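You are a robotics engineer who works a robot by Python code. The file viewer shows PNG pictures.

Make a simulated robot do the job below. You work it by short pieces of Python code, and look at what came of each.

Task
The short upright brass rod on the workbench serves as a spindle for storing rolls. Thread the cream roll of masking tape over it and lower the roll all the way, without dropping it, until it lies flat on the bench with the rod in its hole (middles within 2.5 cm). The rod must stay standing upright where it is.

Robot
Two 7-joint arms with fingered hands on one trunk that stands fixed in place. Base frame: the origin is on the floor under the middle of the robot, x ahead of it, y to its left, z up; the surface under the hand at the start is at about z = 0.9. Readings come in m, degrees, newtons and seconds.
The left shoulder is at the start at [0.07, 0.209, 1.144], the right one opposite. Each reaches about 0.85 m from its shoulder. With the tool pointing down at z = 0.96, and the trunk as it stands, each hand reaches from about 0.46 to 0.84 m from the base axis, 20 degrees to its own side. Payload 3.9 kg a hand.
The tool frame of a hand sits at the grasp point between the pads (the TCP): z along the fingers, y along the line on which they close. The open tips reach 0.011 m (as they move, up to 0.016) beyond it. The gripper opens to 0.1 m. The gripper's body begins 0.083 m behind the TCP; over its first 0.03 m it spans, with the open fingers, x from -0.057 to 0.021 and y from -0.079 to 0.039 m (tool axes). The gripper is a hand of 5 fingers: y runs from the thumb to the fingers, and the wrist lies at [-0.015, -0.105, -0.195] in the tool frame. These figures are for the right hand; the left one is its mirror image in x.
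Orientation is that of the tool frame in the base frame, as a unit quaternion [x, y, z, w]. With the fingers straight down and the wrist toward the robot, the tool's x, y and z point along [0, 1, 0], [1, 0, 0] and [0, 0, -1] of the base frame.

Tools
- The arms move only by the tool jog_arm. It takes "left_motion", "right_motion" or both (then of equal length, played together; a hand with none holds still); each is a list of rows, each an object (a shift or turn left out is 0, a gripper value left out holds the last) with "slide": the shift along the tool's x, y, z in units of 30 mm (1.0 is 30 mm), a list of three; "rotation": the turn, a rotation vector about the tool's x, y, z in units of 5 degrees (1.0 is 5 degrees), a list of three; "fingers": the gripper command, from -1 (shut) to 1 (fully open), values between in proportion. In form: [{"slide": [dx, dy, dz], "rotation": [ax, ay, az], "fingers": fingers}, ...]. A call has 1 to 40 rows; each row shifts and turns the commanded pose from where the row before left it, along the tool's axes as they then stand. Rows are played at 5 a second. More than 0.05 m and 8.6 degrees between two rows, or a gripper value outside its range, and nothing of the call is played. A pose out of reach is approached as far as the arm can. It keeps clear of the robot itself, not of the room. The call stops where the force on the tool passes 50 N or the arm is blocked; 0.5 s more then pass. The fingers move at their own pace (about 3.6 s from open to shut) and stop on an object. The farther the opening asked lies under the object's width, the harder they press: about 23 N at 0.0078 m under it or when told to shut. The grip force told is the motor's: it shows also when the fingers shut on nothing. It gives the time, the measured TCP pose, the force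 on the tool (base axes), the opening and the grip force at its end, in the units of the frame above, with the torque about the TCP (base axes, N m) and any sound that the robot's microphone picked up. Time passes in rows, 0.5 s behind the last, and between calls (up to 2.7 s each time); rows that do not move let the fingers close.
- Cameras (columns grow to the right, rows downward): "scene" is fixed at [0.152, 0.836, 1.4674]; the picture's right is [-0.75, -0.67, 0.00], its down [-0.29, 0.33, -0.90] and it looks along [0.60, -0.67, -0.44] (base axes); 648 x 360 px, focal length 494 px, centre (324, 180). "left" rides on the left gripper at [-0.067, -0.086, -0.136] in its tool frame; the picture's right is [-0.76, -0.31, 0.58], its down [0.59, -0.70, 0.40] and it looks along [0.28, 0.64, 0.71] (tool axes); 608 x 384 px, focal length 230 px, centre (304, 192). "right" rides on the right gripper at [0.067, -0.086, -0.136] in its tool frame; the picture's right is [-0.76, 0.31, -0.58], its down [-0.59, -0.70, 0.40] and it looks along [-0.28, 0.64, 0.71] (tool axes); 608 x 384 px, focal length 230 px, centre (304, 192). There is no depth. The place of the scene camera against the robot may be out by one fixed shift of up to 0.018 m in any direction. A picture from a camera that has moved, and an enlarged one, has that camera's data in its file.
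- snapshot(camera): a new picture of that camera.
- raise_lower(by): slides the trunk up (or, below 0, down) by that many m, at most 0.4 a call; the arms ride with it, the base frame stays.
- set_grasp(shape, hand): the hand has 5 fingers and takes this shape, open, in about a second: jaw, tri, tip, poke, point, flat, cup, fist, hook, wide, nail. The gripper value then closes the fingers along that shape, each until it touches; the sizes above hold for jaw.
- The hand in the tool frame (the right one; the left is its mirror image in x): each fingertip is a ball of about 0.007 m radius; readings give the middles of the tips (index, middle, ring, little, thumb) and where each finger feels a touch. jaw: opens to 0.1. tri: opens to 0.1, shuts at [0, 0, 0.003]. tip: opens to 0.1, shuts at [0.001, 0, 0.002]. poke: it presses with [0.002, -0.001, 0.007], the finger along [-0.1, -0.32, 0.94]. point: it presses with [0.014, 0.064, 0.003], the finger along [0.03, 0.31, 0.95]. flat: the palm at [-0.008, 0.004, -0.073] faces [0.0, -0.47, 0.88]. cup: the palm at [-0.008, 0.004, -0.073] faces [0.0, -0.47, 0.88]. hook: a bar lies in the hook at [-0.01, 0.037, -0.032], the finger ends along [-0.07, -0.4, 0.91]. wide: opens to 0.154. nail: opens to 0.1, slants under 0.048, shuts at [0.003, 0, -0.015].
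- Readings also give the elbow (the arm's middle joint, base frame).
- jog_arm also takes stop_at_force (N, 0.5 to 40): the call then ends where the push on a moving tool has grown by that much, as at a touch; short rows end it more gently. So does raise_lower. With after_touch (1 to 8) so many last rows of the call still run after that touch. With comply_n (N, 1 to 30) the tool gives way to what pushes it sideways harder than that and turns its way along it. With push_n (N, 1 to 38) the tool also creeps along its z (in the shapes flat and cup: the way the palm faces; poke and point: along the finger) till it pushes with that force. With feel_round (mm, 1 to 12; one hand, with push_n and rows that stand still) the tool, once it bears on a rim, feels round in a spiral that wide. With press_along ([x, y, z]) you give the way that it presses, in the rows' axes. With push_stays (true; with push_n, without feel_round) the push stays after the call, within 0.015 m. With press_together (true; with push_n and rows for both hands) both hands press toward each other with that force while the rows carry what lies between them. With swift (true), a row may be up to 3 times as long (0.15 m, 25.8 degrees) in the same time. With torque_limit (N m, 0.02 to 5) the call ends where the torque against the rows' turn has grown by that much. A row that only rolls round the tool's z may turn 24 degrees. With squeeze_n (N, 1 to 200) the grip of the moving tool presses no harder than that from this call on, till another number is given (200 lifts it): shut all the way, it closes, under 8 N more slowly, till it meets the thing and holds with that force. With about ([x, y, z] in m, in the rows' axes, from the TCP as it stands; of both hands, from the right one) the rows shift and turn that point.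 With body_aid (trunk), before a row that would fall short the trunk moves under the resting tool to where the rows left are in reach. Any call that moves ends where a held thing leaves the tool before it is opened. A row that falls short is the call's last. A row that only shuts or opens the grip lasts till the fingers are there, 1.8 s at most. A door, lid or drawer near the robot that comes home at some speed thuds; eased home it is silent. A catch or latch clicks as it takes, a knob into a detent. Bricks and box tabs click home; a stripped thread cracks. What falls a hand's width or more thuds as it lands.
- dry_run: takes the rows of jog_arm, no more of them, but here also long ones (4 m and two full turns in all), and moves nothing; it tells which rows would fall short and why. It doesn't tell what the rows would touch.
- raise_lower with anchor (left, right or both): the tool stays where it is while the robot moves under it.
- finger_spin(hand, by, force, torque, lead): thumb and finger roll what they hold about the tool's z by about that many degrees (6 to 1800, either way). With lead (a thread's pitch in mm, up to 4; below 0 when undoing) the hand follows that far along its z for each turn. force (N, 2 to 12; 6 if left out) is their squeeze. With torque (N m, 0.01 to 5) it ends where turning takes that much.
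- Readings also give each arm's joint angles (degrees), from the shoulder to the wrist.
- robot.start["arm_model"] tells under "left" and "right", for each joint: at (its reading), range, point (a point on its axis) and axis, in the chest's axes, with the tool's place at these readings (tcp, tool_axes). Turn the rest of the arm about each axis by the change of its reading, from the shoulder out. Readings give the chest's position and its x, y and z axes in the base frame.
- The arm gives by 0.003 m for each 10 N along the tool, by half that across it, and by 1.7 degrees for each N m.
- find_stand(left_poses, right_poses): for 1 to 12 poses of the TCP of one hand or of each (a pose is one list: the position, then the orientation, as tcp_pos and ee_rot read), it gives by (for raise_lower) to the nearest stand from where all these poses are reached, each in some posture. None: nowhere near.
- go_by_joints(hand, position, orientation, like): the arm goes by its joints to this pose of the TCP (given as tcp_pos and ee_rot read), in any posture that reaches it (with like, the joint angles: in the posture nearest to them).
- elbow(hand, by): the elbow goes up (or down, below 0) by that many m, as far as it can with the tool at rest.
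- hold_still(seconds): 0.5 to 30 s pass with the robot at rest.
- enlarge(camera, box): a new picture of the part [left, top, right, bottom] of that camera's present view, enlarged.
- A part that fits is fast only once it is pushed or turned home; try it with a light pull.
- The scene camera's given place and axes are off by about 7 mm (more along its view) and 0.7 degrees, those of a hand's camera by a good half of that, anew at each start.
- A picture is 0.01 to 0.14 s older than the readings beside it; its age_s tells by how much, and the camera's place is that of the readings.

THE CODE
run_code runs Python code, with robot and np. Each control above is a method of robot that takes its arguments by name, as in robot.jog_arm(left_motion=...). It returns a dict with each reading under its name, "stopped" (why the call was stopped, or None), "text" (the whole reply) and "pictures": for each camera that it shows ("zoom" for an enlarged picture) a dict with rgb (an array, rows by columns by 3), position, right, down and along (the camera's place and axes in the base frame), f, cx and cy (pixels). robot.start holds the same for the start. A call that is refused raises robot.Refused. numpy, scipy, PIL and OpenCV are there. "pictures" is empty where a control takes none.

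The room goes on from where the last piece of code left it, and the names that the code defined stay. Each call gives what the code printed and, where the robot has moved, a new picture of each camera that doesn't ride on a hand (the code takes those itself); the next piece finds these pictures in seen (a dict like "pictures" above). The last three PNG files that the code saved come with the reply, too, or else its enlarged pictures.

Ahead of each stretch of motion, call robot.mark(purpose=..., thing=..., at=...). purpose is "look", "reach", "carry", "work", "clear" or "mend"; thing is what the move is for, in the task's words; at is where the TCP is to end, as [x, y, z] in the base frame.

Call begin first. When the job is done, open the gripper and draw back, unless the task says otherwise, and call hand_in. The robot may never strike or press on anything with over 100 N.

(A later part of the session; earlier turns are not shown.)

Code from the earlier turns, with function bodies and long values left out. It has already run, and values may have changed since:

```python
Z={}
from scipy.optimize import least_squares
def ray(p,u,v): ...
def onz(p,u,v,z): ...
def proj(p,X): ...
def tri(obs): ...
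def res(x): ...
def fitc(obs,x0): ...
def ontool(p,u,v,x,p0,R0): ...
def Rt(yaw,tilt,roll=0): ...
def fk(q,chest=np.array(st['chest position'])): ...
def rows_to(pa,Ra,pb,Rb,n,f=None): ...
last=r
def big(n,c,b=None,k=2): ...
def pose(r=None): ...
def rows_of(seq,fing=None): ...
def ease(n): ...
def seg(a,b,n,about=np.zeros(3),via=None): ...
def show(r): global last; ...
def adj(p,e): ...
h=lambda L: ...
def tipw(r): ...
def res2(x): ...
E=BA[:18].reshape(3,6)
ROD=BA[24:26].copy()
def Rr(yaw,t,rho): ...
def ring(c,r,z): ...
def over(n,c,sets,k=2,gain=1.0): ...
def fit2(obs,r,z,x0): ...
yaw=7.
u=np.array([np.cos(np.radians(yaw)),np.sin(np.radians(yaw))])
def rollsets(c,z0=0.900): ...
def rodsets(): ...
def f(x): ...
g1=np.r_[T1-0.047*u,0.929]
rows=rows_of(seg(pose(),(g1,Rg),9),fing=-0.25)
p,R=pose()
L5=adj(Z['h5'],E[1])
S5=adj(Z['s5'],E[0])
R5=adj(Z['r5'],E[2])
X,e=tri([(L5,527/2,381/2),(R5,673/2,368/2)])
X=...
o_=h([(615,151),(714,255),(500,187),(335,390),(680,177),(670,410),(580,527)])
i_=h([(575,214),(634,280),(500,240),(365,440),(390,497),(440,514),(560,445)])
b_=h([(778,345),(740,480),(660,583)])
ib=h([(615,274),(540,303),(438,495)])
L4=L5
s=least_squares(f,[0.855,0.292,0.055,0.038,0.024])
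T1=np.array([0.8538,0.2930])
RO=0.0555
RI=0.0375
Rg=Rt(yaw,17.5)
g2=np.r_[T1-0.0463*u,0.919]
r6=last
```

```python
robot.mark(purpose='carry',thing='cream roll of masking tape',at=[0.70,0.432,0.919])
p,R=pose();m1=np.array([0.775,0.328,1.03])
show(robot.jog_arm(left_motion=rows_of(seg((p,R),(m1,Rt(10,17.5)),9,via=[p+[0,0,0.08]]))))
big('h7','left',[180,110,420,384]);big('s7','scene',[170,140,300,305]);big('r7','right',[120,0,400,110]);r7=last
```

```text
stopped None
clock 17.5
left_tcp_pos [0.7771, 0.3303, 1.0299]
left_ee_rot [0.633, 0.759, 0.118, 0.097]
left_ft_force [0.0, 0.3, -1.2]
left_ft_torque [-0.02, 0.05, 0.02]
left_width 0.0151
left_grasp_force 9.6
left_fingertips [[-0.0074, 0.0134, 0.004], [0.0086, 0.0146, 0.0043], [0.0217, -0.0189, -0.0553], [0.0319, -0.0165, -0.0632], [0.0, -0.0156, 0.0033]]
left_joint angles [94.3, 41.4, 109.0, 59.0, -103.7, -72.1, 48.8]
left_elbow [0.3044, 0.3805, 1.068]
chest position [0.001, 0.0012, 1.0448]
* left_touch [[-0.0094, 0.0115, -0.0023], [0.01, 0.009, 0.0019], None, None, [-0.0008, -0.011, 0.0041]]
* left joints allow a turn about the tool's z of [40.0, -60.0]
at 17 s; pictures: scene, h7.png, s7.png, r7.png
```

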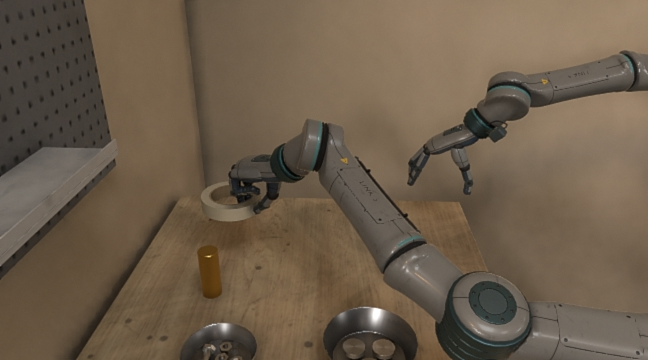

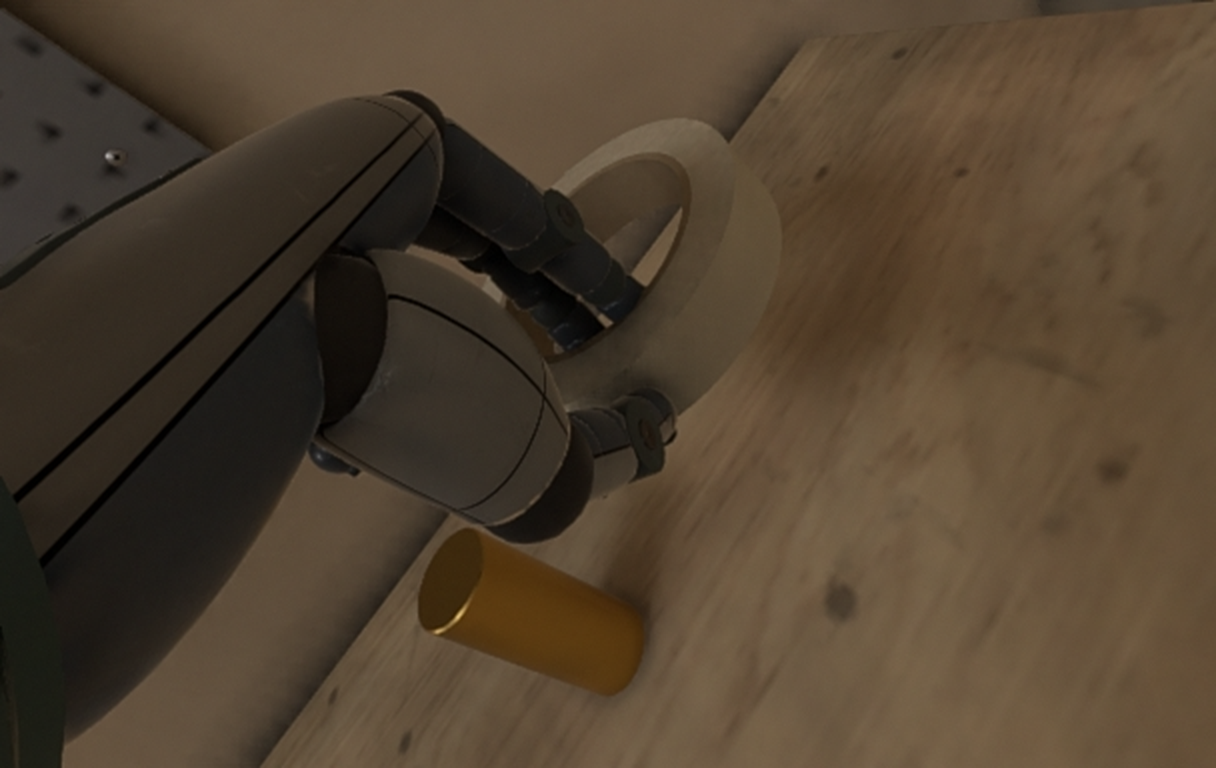

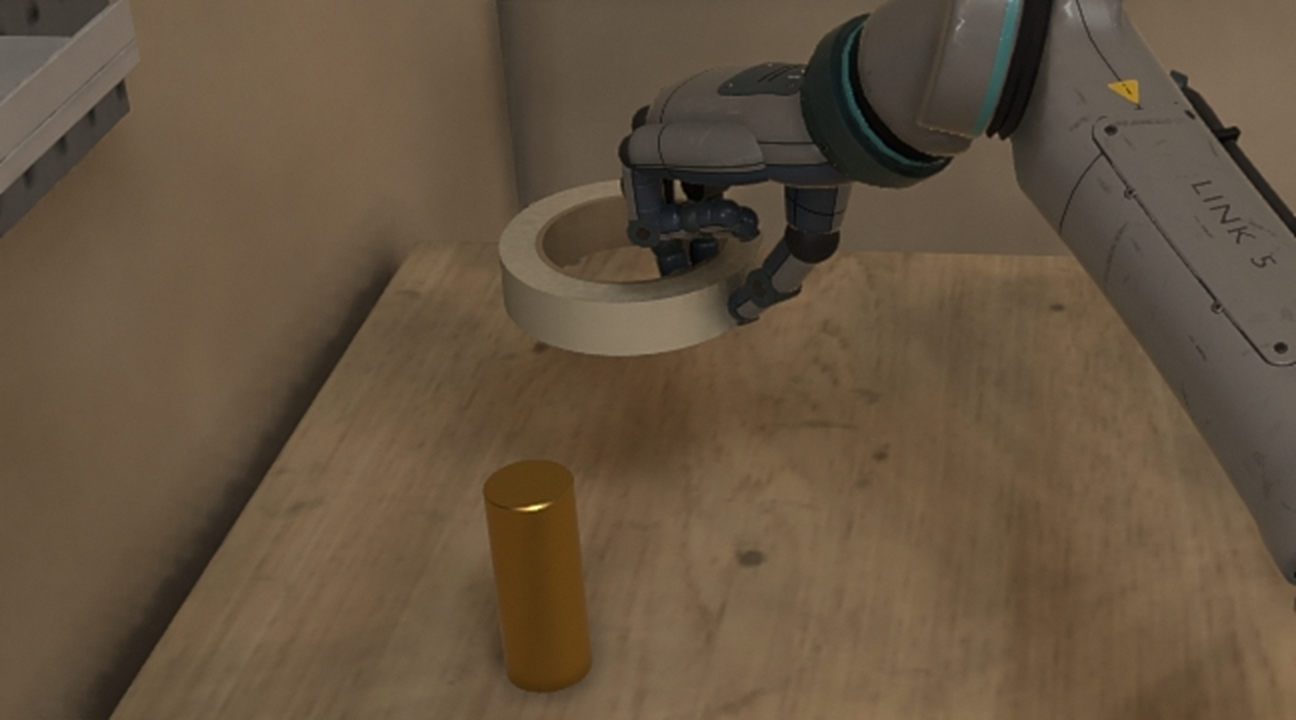

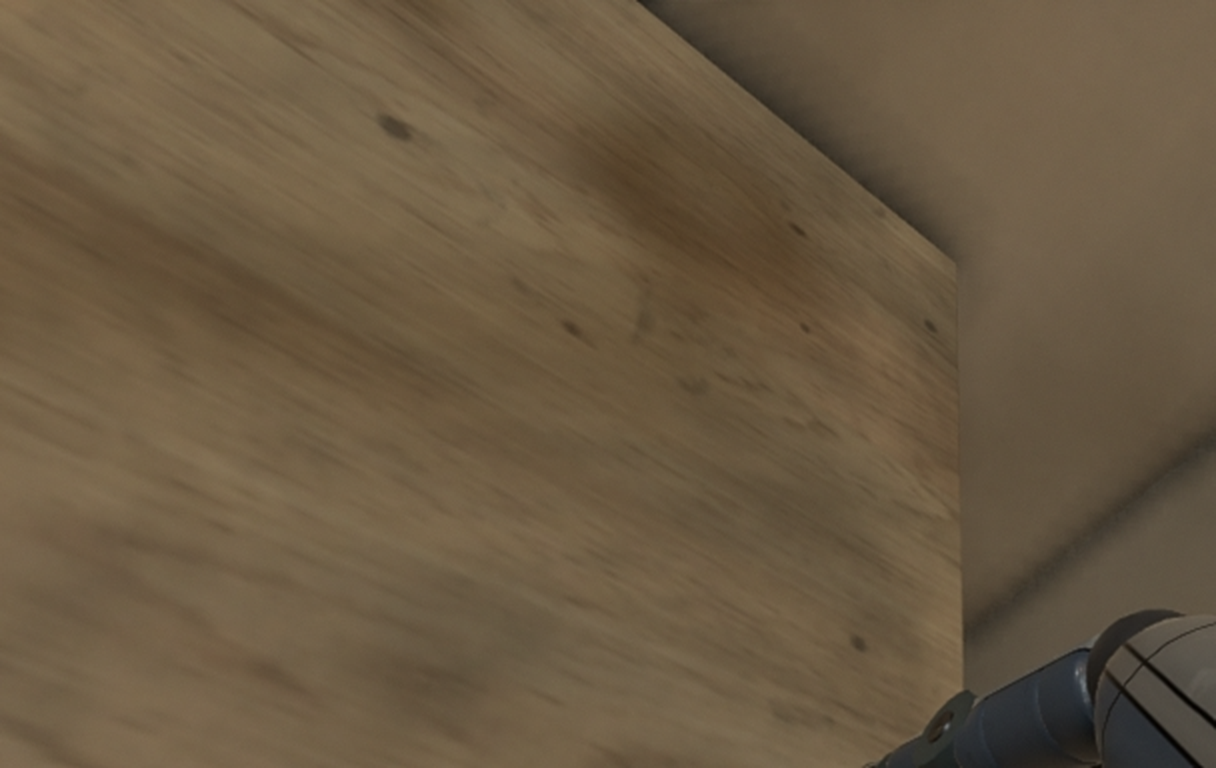

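```python
big('h7z','left',[230,120,420,300]);over('h7z','l',[],gain=1.6)
big('s7z','scene',[190,160,290,230]);
L7=adj(Z['h7'],E[1])
print('rod top',fit2([(L7,h([(418,602),(470,528),(484,560),(438,634),(432,563),(465,610)]))],0.0173,0.9885,ROD))
print('rod base',fit2([(L7,h([(644,635),(612,695),(634,675)]))],0.0173,0.900,ROD))
print(ROD)
```

```text
rod top (array([0.7597, 0.4409]), array([-0.    ,  0.    , -0.0004, -0.0001, -0.0009, -0.0006]))
rod base (array([0.7605, 0.4417]), array([ 0.    ,  0.0001, -0.0001]))
[0.7599 0.4419]
at 17 s; pictures: h7z.png, s7z.png
```

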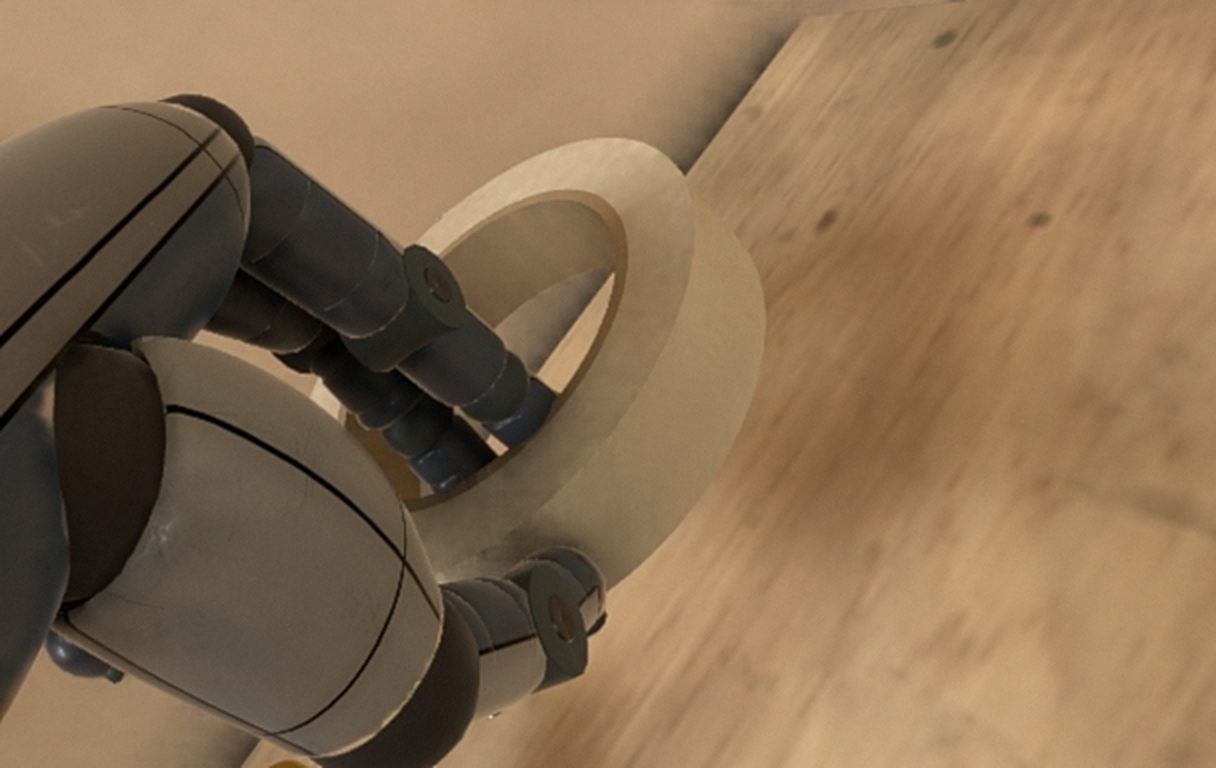

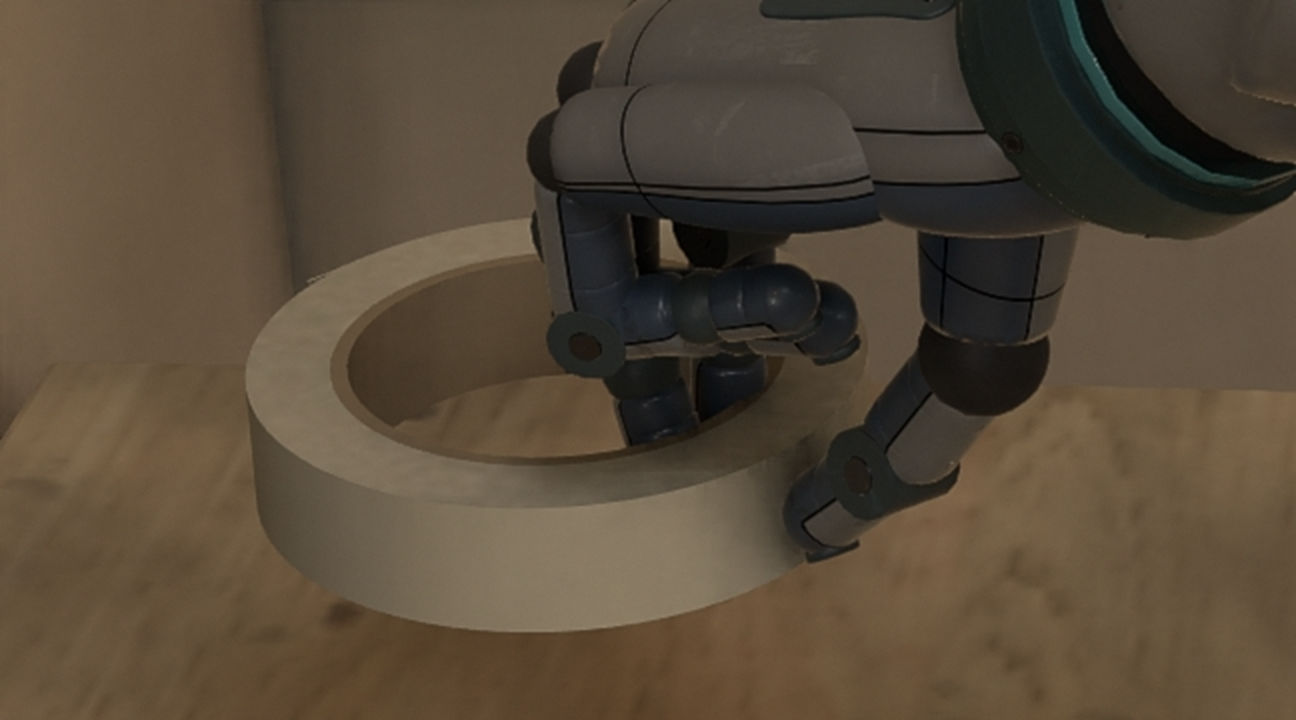

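```python
ROD=np.array([0.760,0.4415]);HT=0.0243
def fitroll(obs,c0):
    def f(x):
        n=np.array([x[3],x[4],1]);n/=np.linalg.norm(n);o=[]
        for cam,kind,L in obs:
            c=x[:3]-(n*HT if kind[1]=='b' else 0);r=RO if kind[0]=='o' else RI
            for a,b in L:
                q,d=ray(cam,a,b);X=q+d*((c-q)@n)/(d@n);o.append(np.linalg.norm(X-c)-r)
        return o
    s=least_squares(f,np.r_[c0,0,0]);n=np.r_[s.x[3:],1];return s.x[:3],n/np.linalg.norm(n),np.abs(s.fun).max()
p,R=pose();Lz=adj(Z['h7z'],E[1]);Sz=adj(Z['s7z'],E[0])
ol=[(Lz,'ot',h([(610,137),(692,220),(500,173),(430,226),(312,393),(670,160),(660,355),(600,448)])),(Lz,'it',h([(560,200),(615,255),(480,229),(600,219)])),(Lz,'ob',h([(765,320),(730,445),(660,545)])),(Lz,'ib',h([(590,272),(520,308)]))]
os_=[(Sz,'ot',h([(246,378),(530,507),(400,494),(300,454),(700,483),(400,243),(500,221),(290,301)])),(Sz,'it',h([(347,366),(420,292),(500,267)])),(Sz,'ob',h([(535,632),(400,617),(300,571),(700,607)])),(Sz,'ib',h([(540,377),(460,397)]))]
for o in (ol,os_,ol+os_):
    c,n,e=fitroll(o,p+[0.046,0.008,0.007]);print(c,n,e,'tool',R.T@(c-p),R.T@n)
Ct=R.T@(c-p);Nt=R.T@n
p6,R6=pose(r6)
X,e=tri([(adj(Z['h6'],E[1]),435/2,283/2),(adj(Z['r6'],E[2]),719/2,277/2)]);print('idx PIP',R6.T@(X-p6),e)
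print('mid PIP outer',[ontool(Sz,530/2,228/2,x,p,R) for x in (0.012,0.016,0.018)])
print('rel tilt',np.degrees(np.arctan2(Nt[1],-Nt[2])),np.degrees(np.arcsin(Nt[0])))
```

```text
[0.8187 0.3381 1.0369] [-0.0261  0.0029  0.9997] 0.0008781892194920926 tool [0.0002 0.0425 0.0061] [ 0.0097  0.2778 -0.9606]
[0.8023 0.3507 1.0479] [-0.0147 -0.0086  0.9999] 0.0005560501860521205 tool [ 0.0156  0.0326 -0.0086] [-0.0037  0.2866 -0.9581]
[0.8205 0.3386 1.036 ] [-0.0295 -0.0055  0.9995] 0.0016177659489444093 tool [0.0004 0.044  0.0075] [ 0.0021  0.2732 -0.962 ]
idx PIP [-0.0179  0.0223 -0.0349] [0.0005, 0.0005]
mid PIP outer [array([ 0.012 ,  0.0477, -0.0254]), array([ 0.016 ,  0.0449, -0.0291]), array([ 0.018 ,  0.0435, -0.031 ])]
rel tilt 15.851839269055978 0.11764290057408971
at 17 s; pictures: none, as the robot has not moved
```

```python
yaw=18.;u=np.array([np.cos(np.radians(yaw)),np.sin(np.radians(yaw))]);vv=np.array([-u[1],u[0]])
Rp=Rt(yaw,17.0);pxy=ROD-0.0595*u+0.004*vv;print(pxy)
robot.mark(purpose='carry',thing='cream roll of masking tape',at=[float(pxy[0]),float(pxy[1]),0.919])
show(robot.jog_arm(left_motion=rows_of(seg(pose(),(np.r_[pxy,1.016],Rp),8,via=[np.r_[pxy,1.04]]))+[{}]))
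def held():
    p,R=pose();c=p+R@Ct;n=R@Nt;a=np.cross(n,[0,1,0]);a/=np.linalg.norm(a);b=np.cross(n,a);t=np.linspace(0,2*np.pi,48,endpoint=False)[:,None]
    g=lambda c,r:c+r*(np.cos(t)*a+np.sin(t)*b)
    print('roll top centre',c,n,'rod from centre (fwd,left)',(ROD-c[:2])@u,(ROD-c[:2])@vv)
    return [(g(c,RO),(0,255,0)),(g(c,RI),(0,255,255)),(g(c-n*HT,RO),(255,0,0))]
hs=held()
big('h8','left',[230,120,420,300]);over('h8','l',hs+rodsets(),gain=1.5)
big('s8','scene',[160,185,290,305]);over('s8','s',hs+rodsets(),gain=1.3)
```

```text
[0.7022 0.4269]
stopped None
clock 19.4
left_tcp_pos [0.7012, 0.4262, 1.0154]
left_ee_rot [0.582, 0.8, 0.119, 0.089]
left_ft_force [-0.2, 0.5, -1.0]
left_ft_torque [-0.04, 0.09, 0.02]
left_width 0.0151
left_grasp_force 10.3
left_fingertips [[-0.0074, 0.0134, 0.004], [0.0086, 0.0146, 0.0043], [0.0217, -0.0189, -0.0553], [0.0319, -0.0165, -0.0632], [0.0, -0.0156, 0.0033]]
left_joint angles [91.7, 61.4, 108.8, 77.2, -101.9, -75.6, 56.2]
left_elbow [0.2328, 0.4462, 1.0563]
chest position [0.0009, 0.0012, 1.0443]
* left_touch [[-0.0098, 0.0106, -0.0019], [0.0096, 0.0098, 0.0018], None, None, [-0.0015, -0.0115, 0.0044]]
* left joints allow a turn about the tool's z of [70.0, -90.0]
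roll top centre [0.7432 0.4402 1.0211] [-0.0223 -0.001   0.9998] rod from centre (fwd,left) 0.016367635617062556 -0.003914422959499316
at 19 s; pictures: scene, h8.png, s8.png
```

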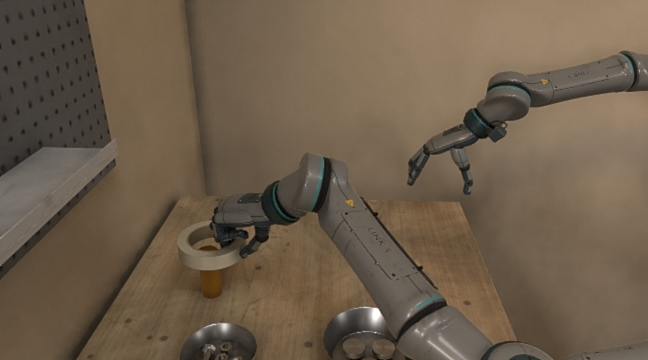

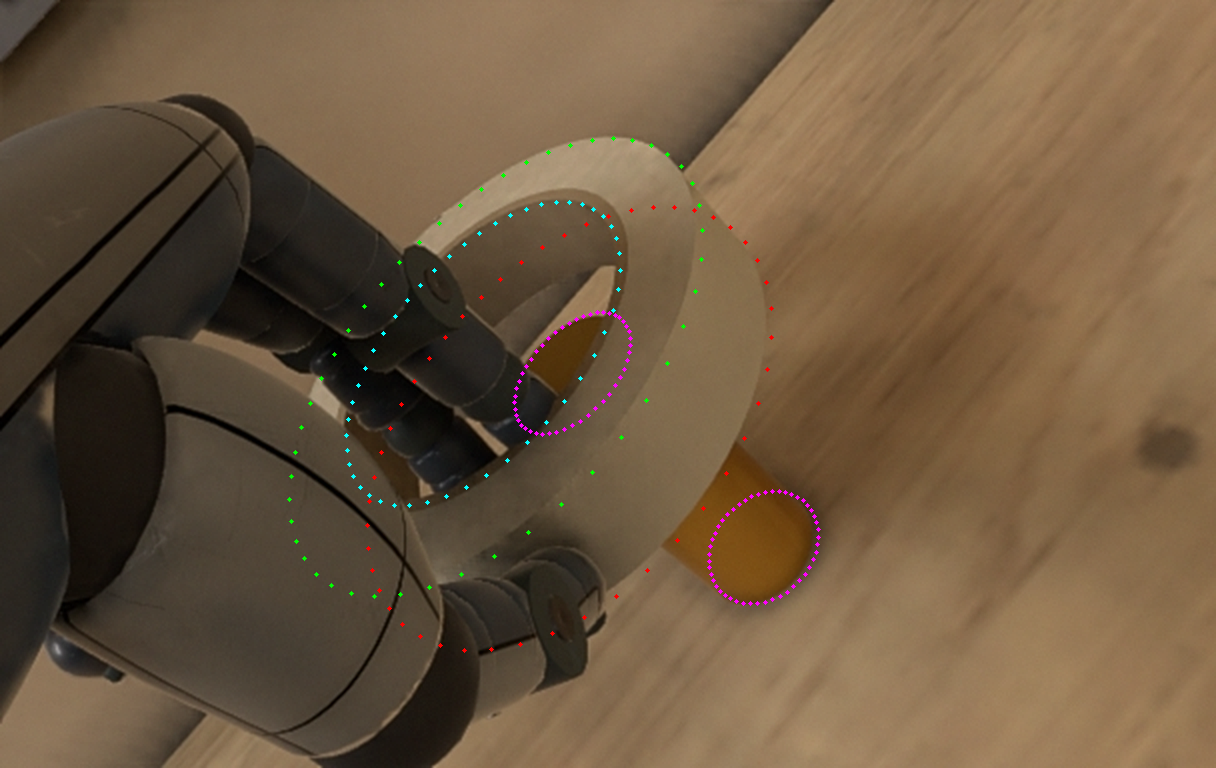

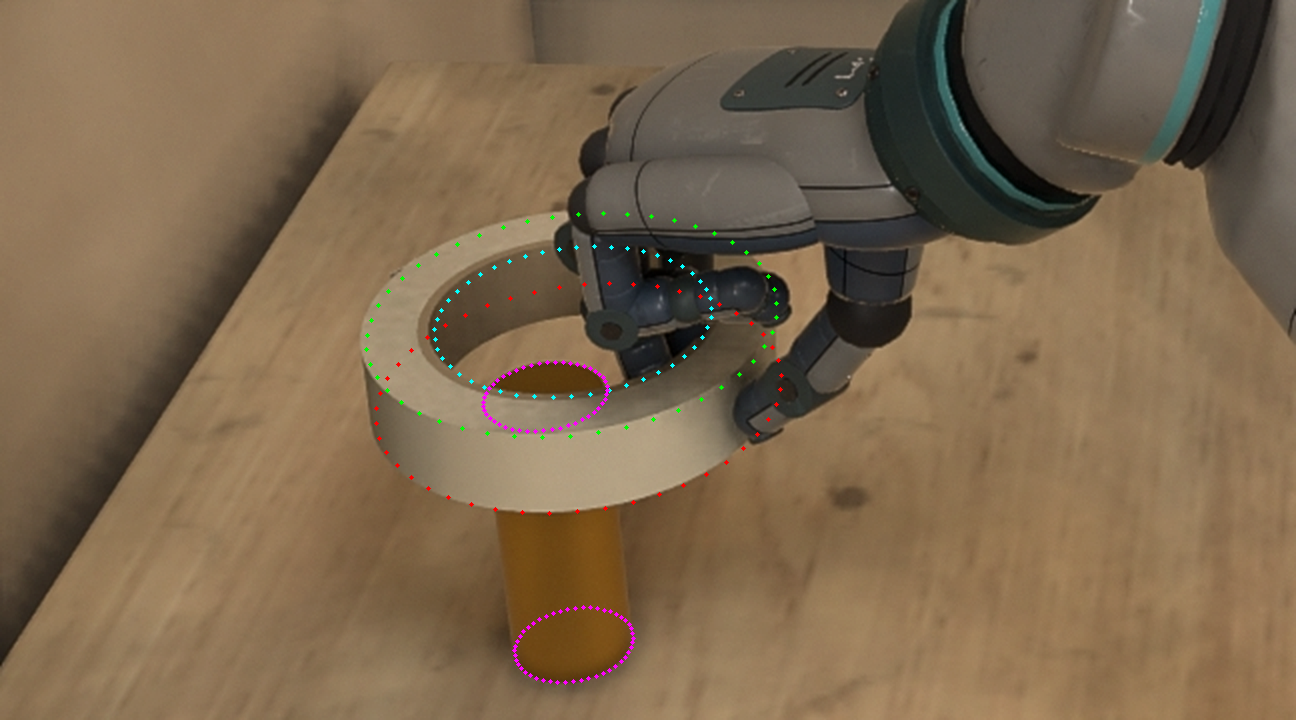

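```python
p,R=pose();print('mid PIP outer',[ontool(adj(Z['s8'],E[0]),555/2,245/2,x,p,R) for x in (0.012,0.016,0.018)])
pxy=ROD-0.058*u+0.004*vv
show(robot.jog_arm(left_motion=rows_of(seg(pose(),(np.r_[pxy,0.966],Rp),7,via=[np.r_[pxy,1.008]])),stop_at_force=2.5))
hs=held()
big('h9','left',[230,120,420,300]);over('h9','l',rodsets(),gain=1.5)
big('s9','scene',[160,205,290,310]);over('s9','s',[],gain=1.3)
```

```text
mid PIP outer [array([ 0.012 ,  0.0477, -0.0245]), array([ 0.016 ,  0.0455, -0.0284]), array([ 0.018 ,  0.0444, -0.0304])]
stopped None
clock 22.0
left_tcp_pos [0.7035, 0.427, 0.9661]
left_ee_rot [0.582, 0.8, 0.119, 0.089]
left_ft_force [-0.5, 0.6, -0.7]
left_ft_torque [0.0, 0.09, 0.03]
left_width 0.0151
left_grasp_force 9.4
left_fingertips [[-0.0074, 0.0134, 0.004], [0.0086, 0.0146, 0.0043], [0.0217, -0.0189, -0.0553], [0.0319, -0.0165, -0.0632], [0.0, -0.0156, 0.0033]]
left_joint angles [88.2, 63.5, 105.3, 79.7, -106.0, -68.7, 58.2]
left_elbow [0.2235, 0.4544, 1.0451]
chest position [0.001, 0.0012, 1.0443]
* left_touch [[-0.0098, 0.0112, -0.0023], [0.0101, 0.0087, 0.0012], None, None, [-0.0012, -0.0109, 0.0038]]
* left joints allow a turn about the tool's z of [70.0, -90.0]
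roll top centre [0.7455 0.441  0.9718] [-0.0223 -0.001   0.9998] rod from centre (fwd,left) 0.013932992034083786 -0.003964529085473039
at 22 s; pictures: scene, h9.png, s9.png
```

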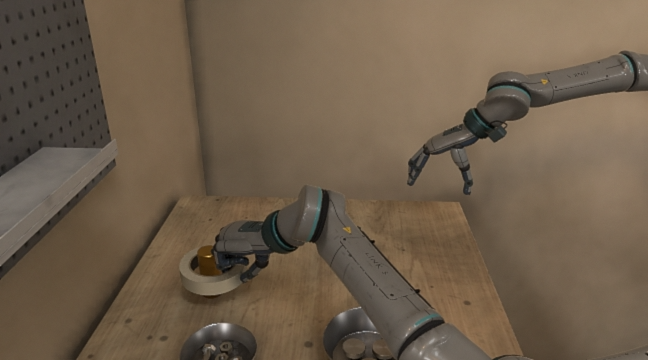

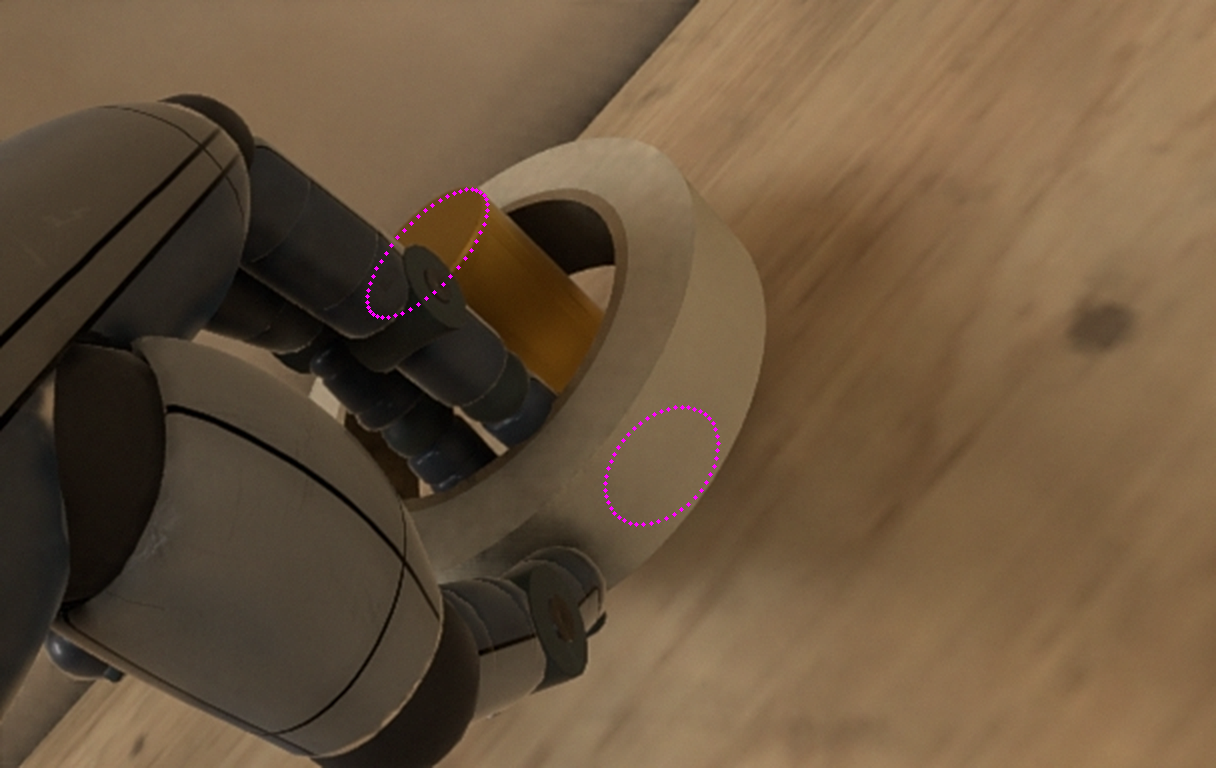

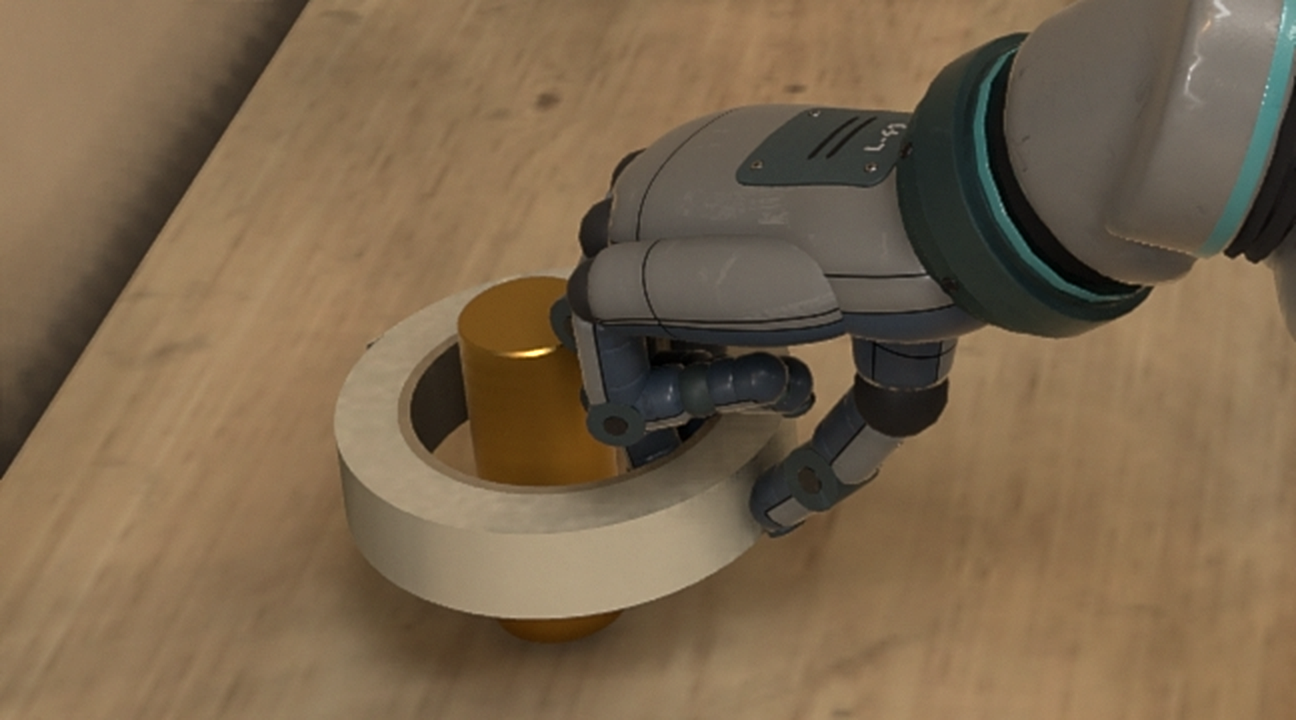

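```python
pxy=ROD-0.0592*u+0.0045*vv;Rp=Rt(yaw,16.5)
show(robot.jog_arm(left_motion=rows_of(seg(pose(),(np.r_[pxy,0.9175],Rp),11,via=[np.r_[pxy,0.94]]))+[{},{}],stop_at_force=2.5))
hs=held()
big('h10','left',[230,80,420,290]);over('h10','l',rodsets(),gain=1.5)
big('s10','scene',[160,220,290,325]);over('s10','s',rodsets()[:1],gain=1.3)
```

```text
stopped None
clock 24.9
left_tcp_pos [0.702, 0.4287, 0.9183]
left_ee_rot [0.582, 0.8, 0.118, 0.085]
left_ft_force [0.0, -0.3, 0.7]
left_ft_torque [-0.03, 0.08, 0.02]
left_width 0.0152
left_grasp_force 9.5
left_fingertips [[-0.0074, 0.0134, 0.004], [0.0086, 0.0131, 0.0045], [0.0217, -0.0189, -0.0553], [0.0319, -0.0165, -0.0632], [0.0, -0.0156, 0.0033]]
left_joint angles [82.8, 64.7, 104.8, 81.3, -110.7, -63.6, 60.0]
left_elbow [0.2217, 0.4542, 1.0304]
chest position [0.0007, 0.001, 1.0445]
* left_mean force [0.57, -0.19, 1.43]
* left_touch [[-0.0105, 0.0103, -0.0021], [0.0102, 0.0089, 0.0016], None, None, [-0.0008, -0.0119, 0.0036]]
* right_mean force [-0.1, 0.24, 0.1]
* left joints allow a turn about the tool's z of [80.0, -100.0]
roll top centre [0.7441 0.4427 0.9238] [-0.0147 -0.004   0.9999] rod from centre (fwd,left) 0.014799435409623899 -0.00604972323984698
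at 25 s; pictures: scene, h10.png, s10.png
```

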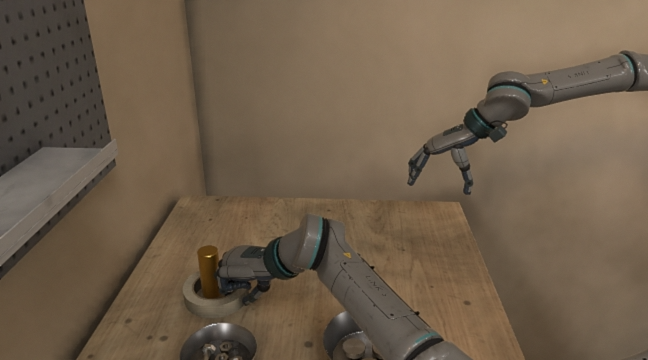

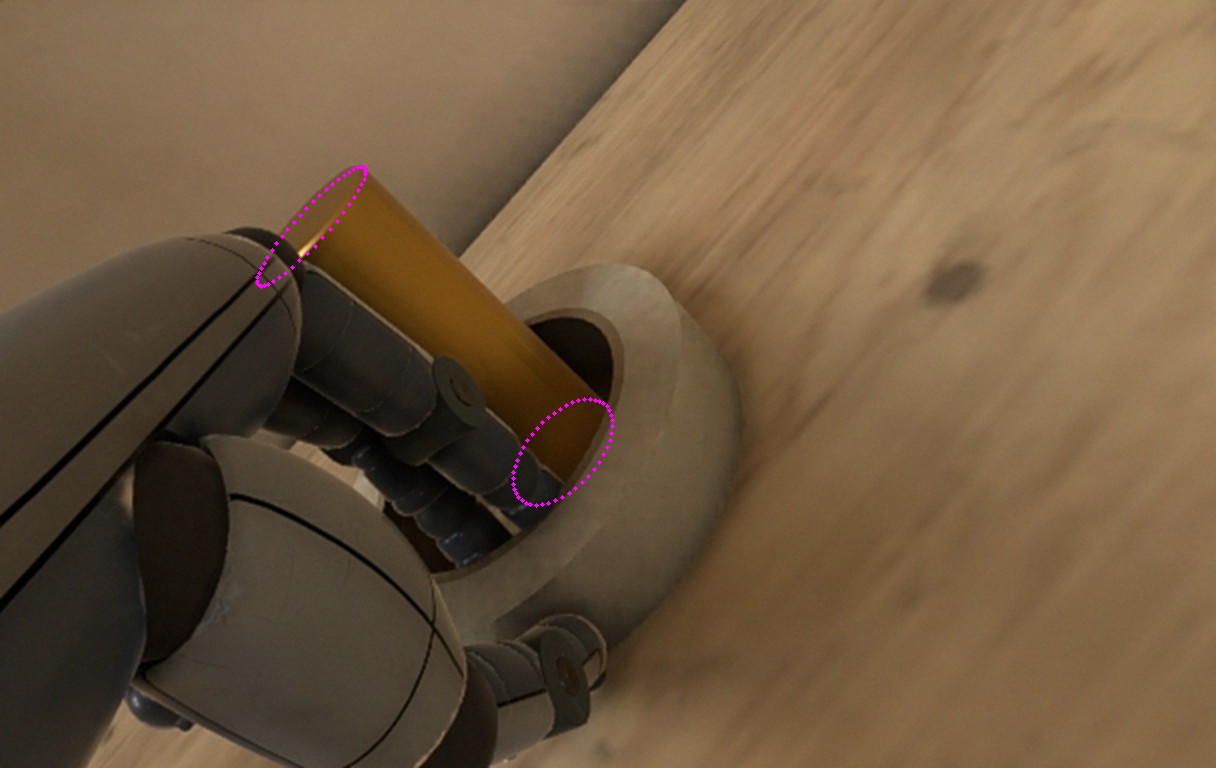

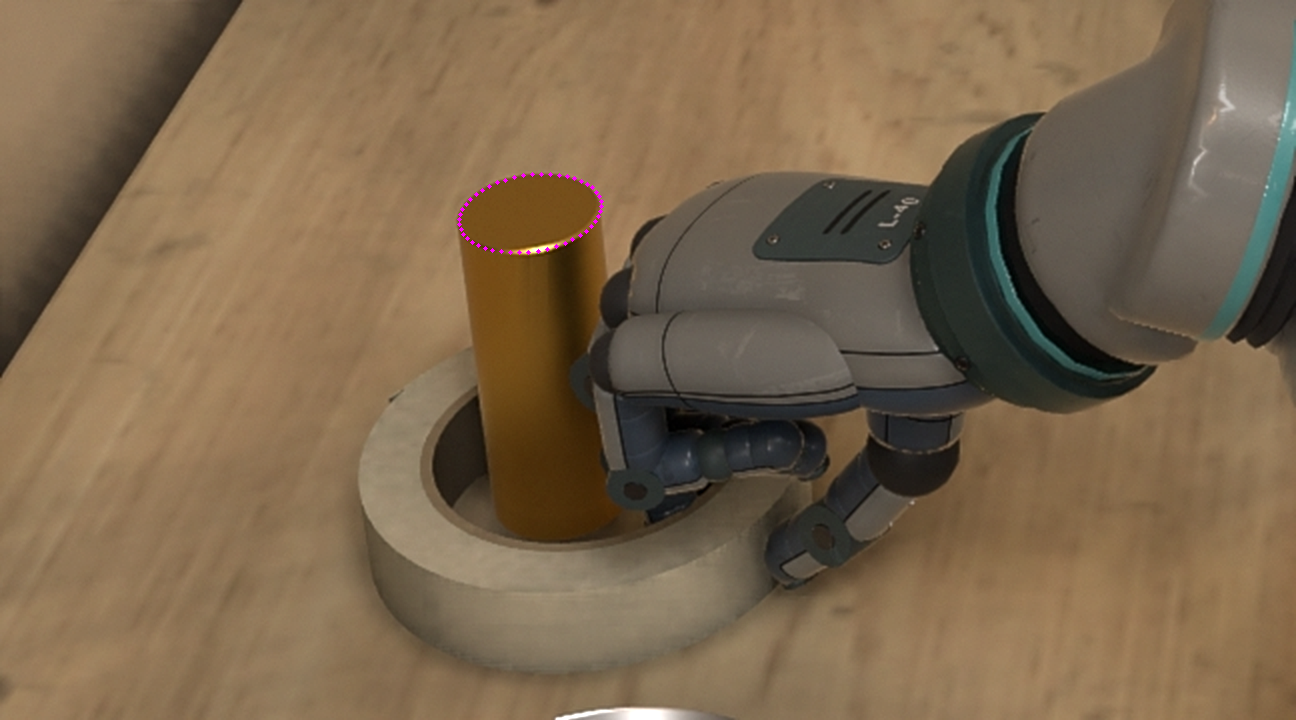

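```python
p,R=pose();end=np.r_[p[:2]-0.085*u-0.02*vv,1.06]
robot.mark(purpose='clear',thing='cream roll of masking tape',at=[float(v) for v in end])
show(robot.jog_arm(left_motion=[{'fingers':-0.54}]))
print(last.get('left_touch'))
if last['left_width']>0.020 and not any(last.get('left_touch') or []):
    p,R=pose()
    seq=seg((p,R),(end,R),13,via=[np.r_[p[:2]-0.002*u,0.96],np.r_[p[:2]-0.02*u,1.03]])
    fg=[-0.54 if q[2]<1.01 else 1.0 for q,_ in seq[1:]]
    print([(round(float((q[:2]-p[:2])@u),4),round(float(q[2]),4)) for q,_ in seq])
    show(robot.jog_arm(left_motion=rows_of(seq,fing=fg)+[{'fingers':1.0}]))
big('h11','left');big('s11','scene',[160,230,270,325]);big('r11','right');
```

```text
stopped None
clock 26.1
left_tcp_pos [0.7015, 0.4284, 0.918]
left_ee_rot [0.584, 0.8, 0.115, 0.083]
left_ft_force [0.4, 0.7, 0.3]
left_ft_torque [0.0, 0.0, 0.02]
left_width 0.0231
left_grasp_force 0.1
left_fingertips [[-0.0079, 0.017, 0.0026], [0.009, 0.0169, 0.0038], [0.0217, -0.0189, -0.0553], [0.032, -0.0181, -0.0624], [-0.0003, -0.0194, 0.0036]]
left_joint angles [82.9, 64.5, 104.7, 81.0, -110.2, -64.0, 59.8]
left_elbow [0.2188, 0.4576, 1.0305]
chest position [0.0007, 0.0011, 1.0445]
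* left_mean force [0.12, 0.09, 1.1]
* left_touch [None, None, None, None, [-0.0035, -0.0223, 0.0126]]
* right_mean force [0.14, 0.09, 0.1]
* left joints allow a turn about the tool's z of [80.0, -100.0]
[None, None, None, None, [-0.0035, -0.0223, 0.0126]]
at 26 s; pictures: scene, h11.png, s11.png, r11.png
```

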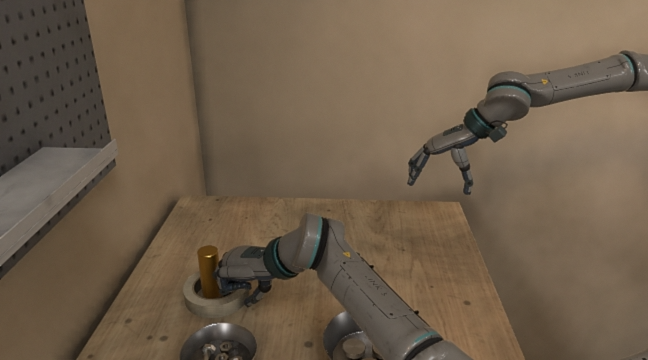

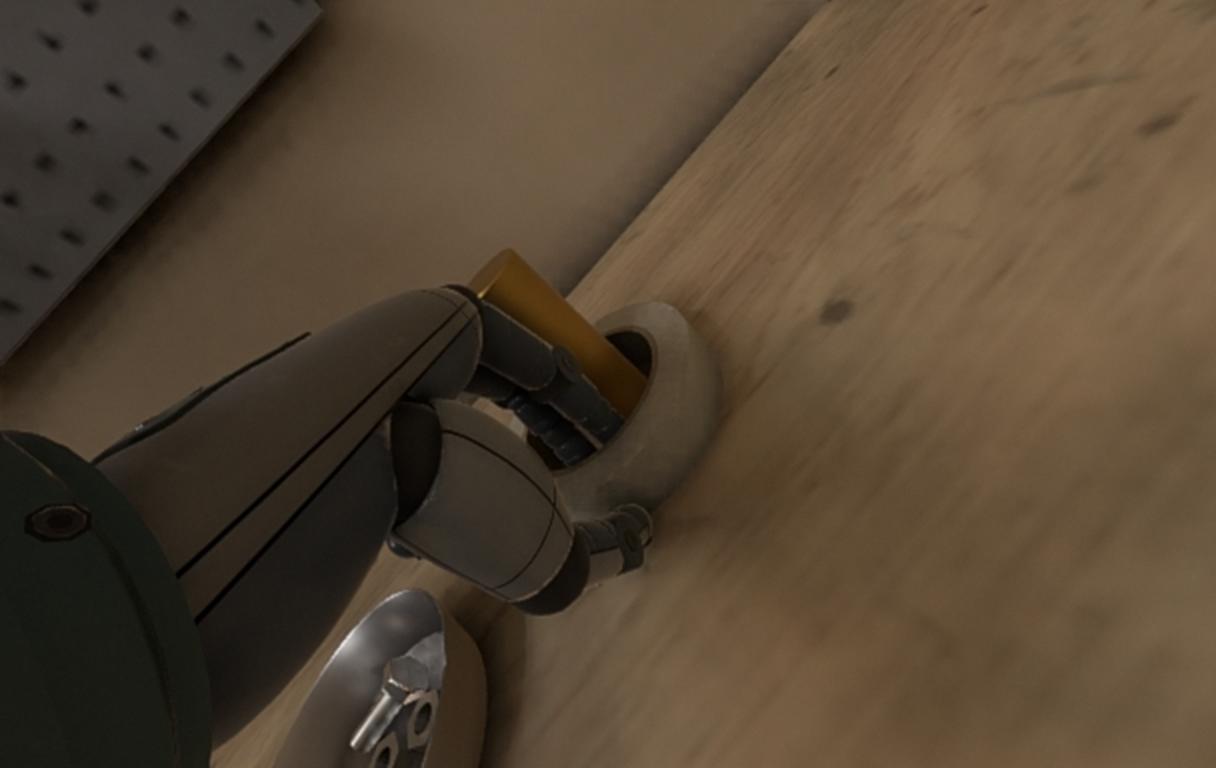

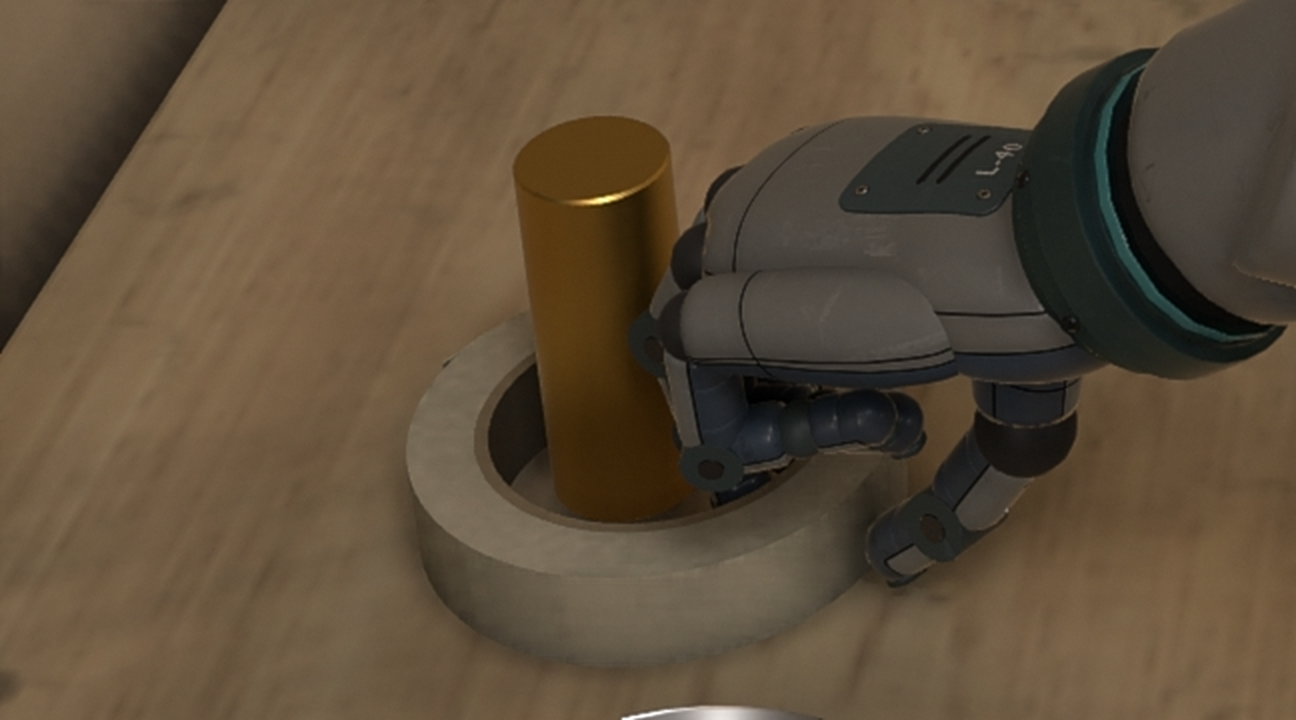

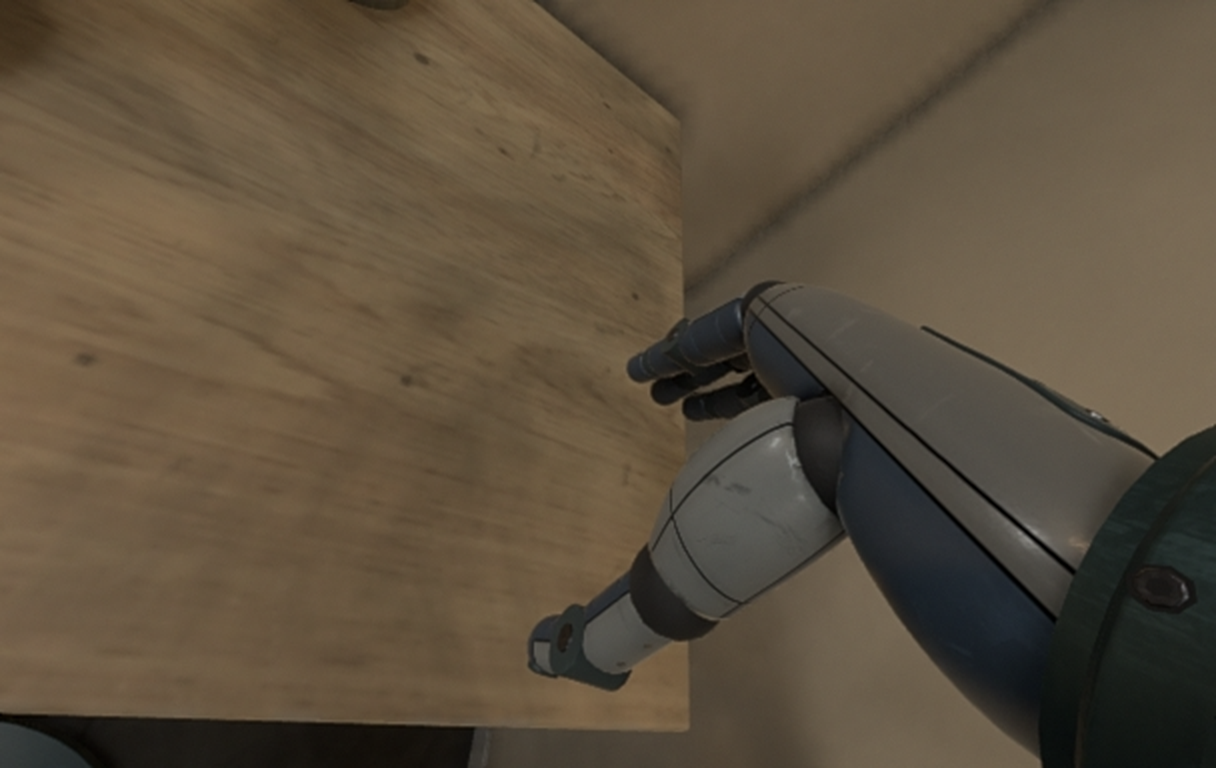

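```python
p,R=pose()
seq=seg((p,R),(end,R),13,via=[np.r_[p[:2]-0.002*u,0.96],np.r_[p[:2]-0.02*u,1.03]])
fg=[-0.54 if q[2]<1.01 else 1.0 for q,_ in seq[1:]]
show(robot.jog_arm(left_motion=rows_of(seq,fing=fg)+[{'fingers':1.0}]))
big('h12','left',[230,100,440,280]);big('s12','scene',[160,230,270,325]);big('h12f','left');
```

```text
stopped None
clock 29.0
left_tcp_pos [0.6281, 0.3814, 1.0592]
left_ee_rot [0.584, 0.799, 0.116, 0.083]
left_ft_force [0.0, -0.2, 0.9]
left_ft_torque [-0.01, 0.01, -0.03]
left_width 0.0991
left_grasp_force 0.1
left_fingertips [[-0.0086, 0.0559, -0.0005], [0.0091, 0.0566, 0.0046], [0.0239, -0.0165, -0.0398], [0.0334, -0.0159, -0.049], [-0.0002, -0.0581, 0.0029]]
left_joint angles [97.6, 69.3, 108.8, 96.4, -94.2, -90.8, 69.4]
left_elbow [0.1969, 0.4666, 1.0684]
chest position [-0.0008, 0.0006, 1.0436]
* left joints allow a turn about the tool's z of [110.0, -70.0]
at 29 s; pictures: scene, h12.png, s12.png, h12f.png
```

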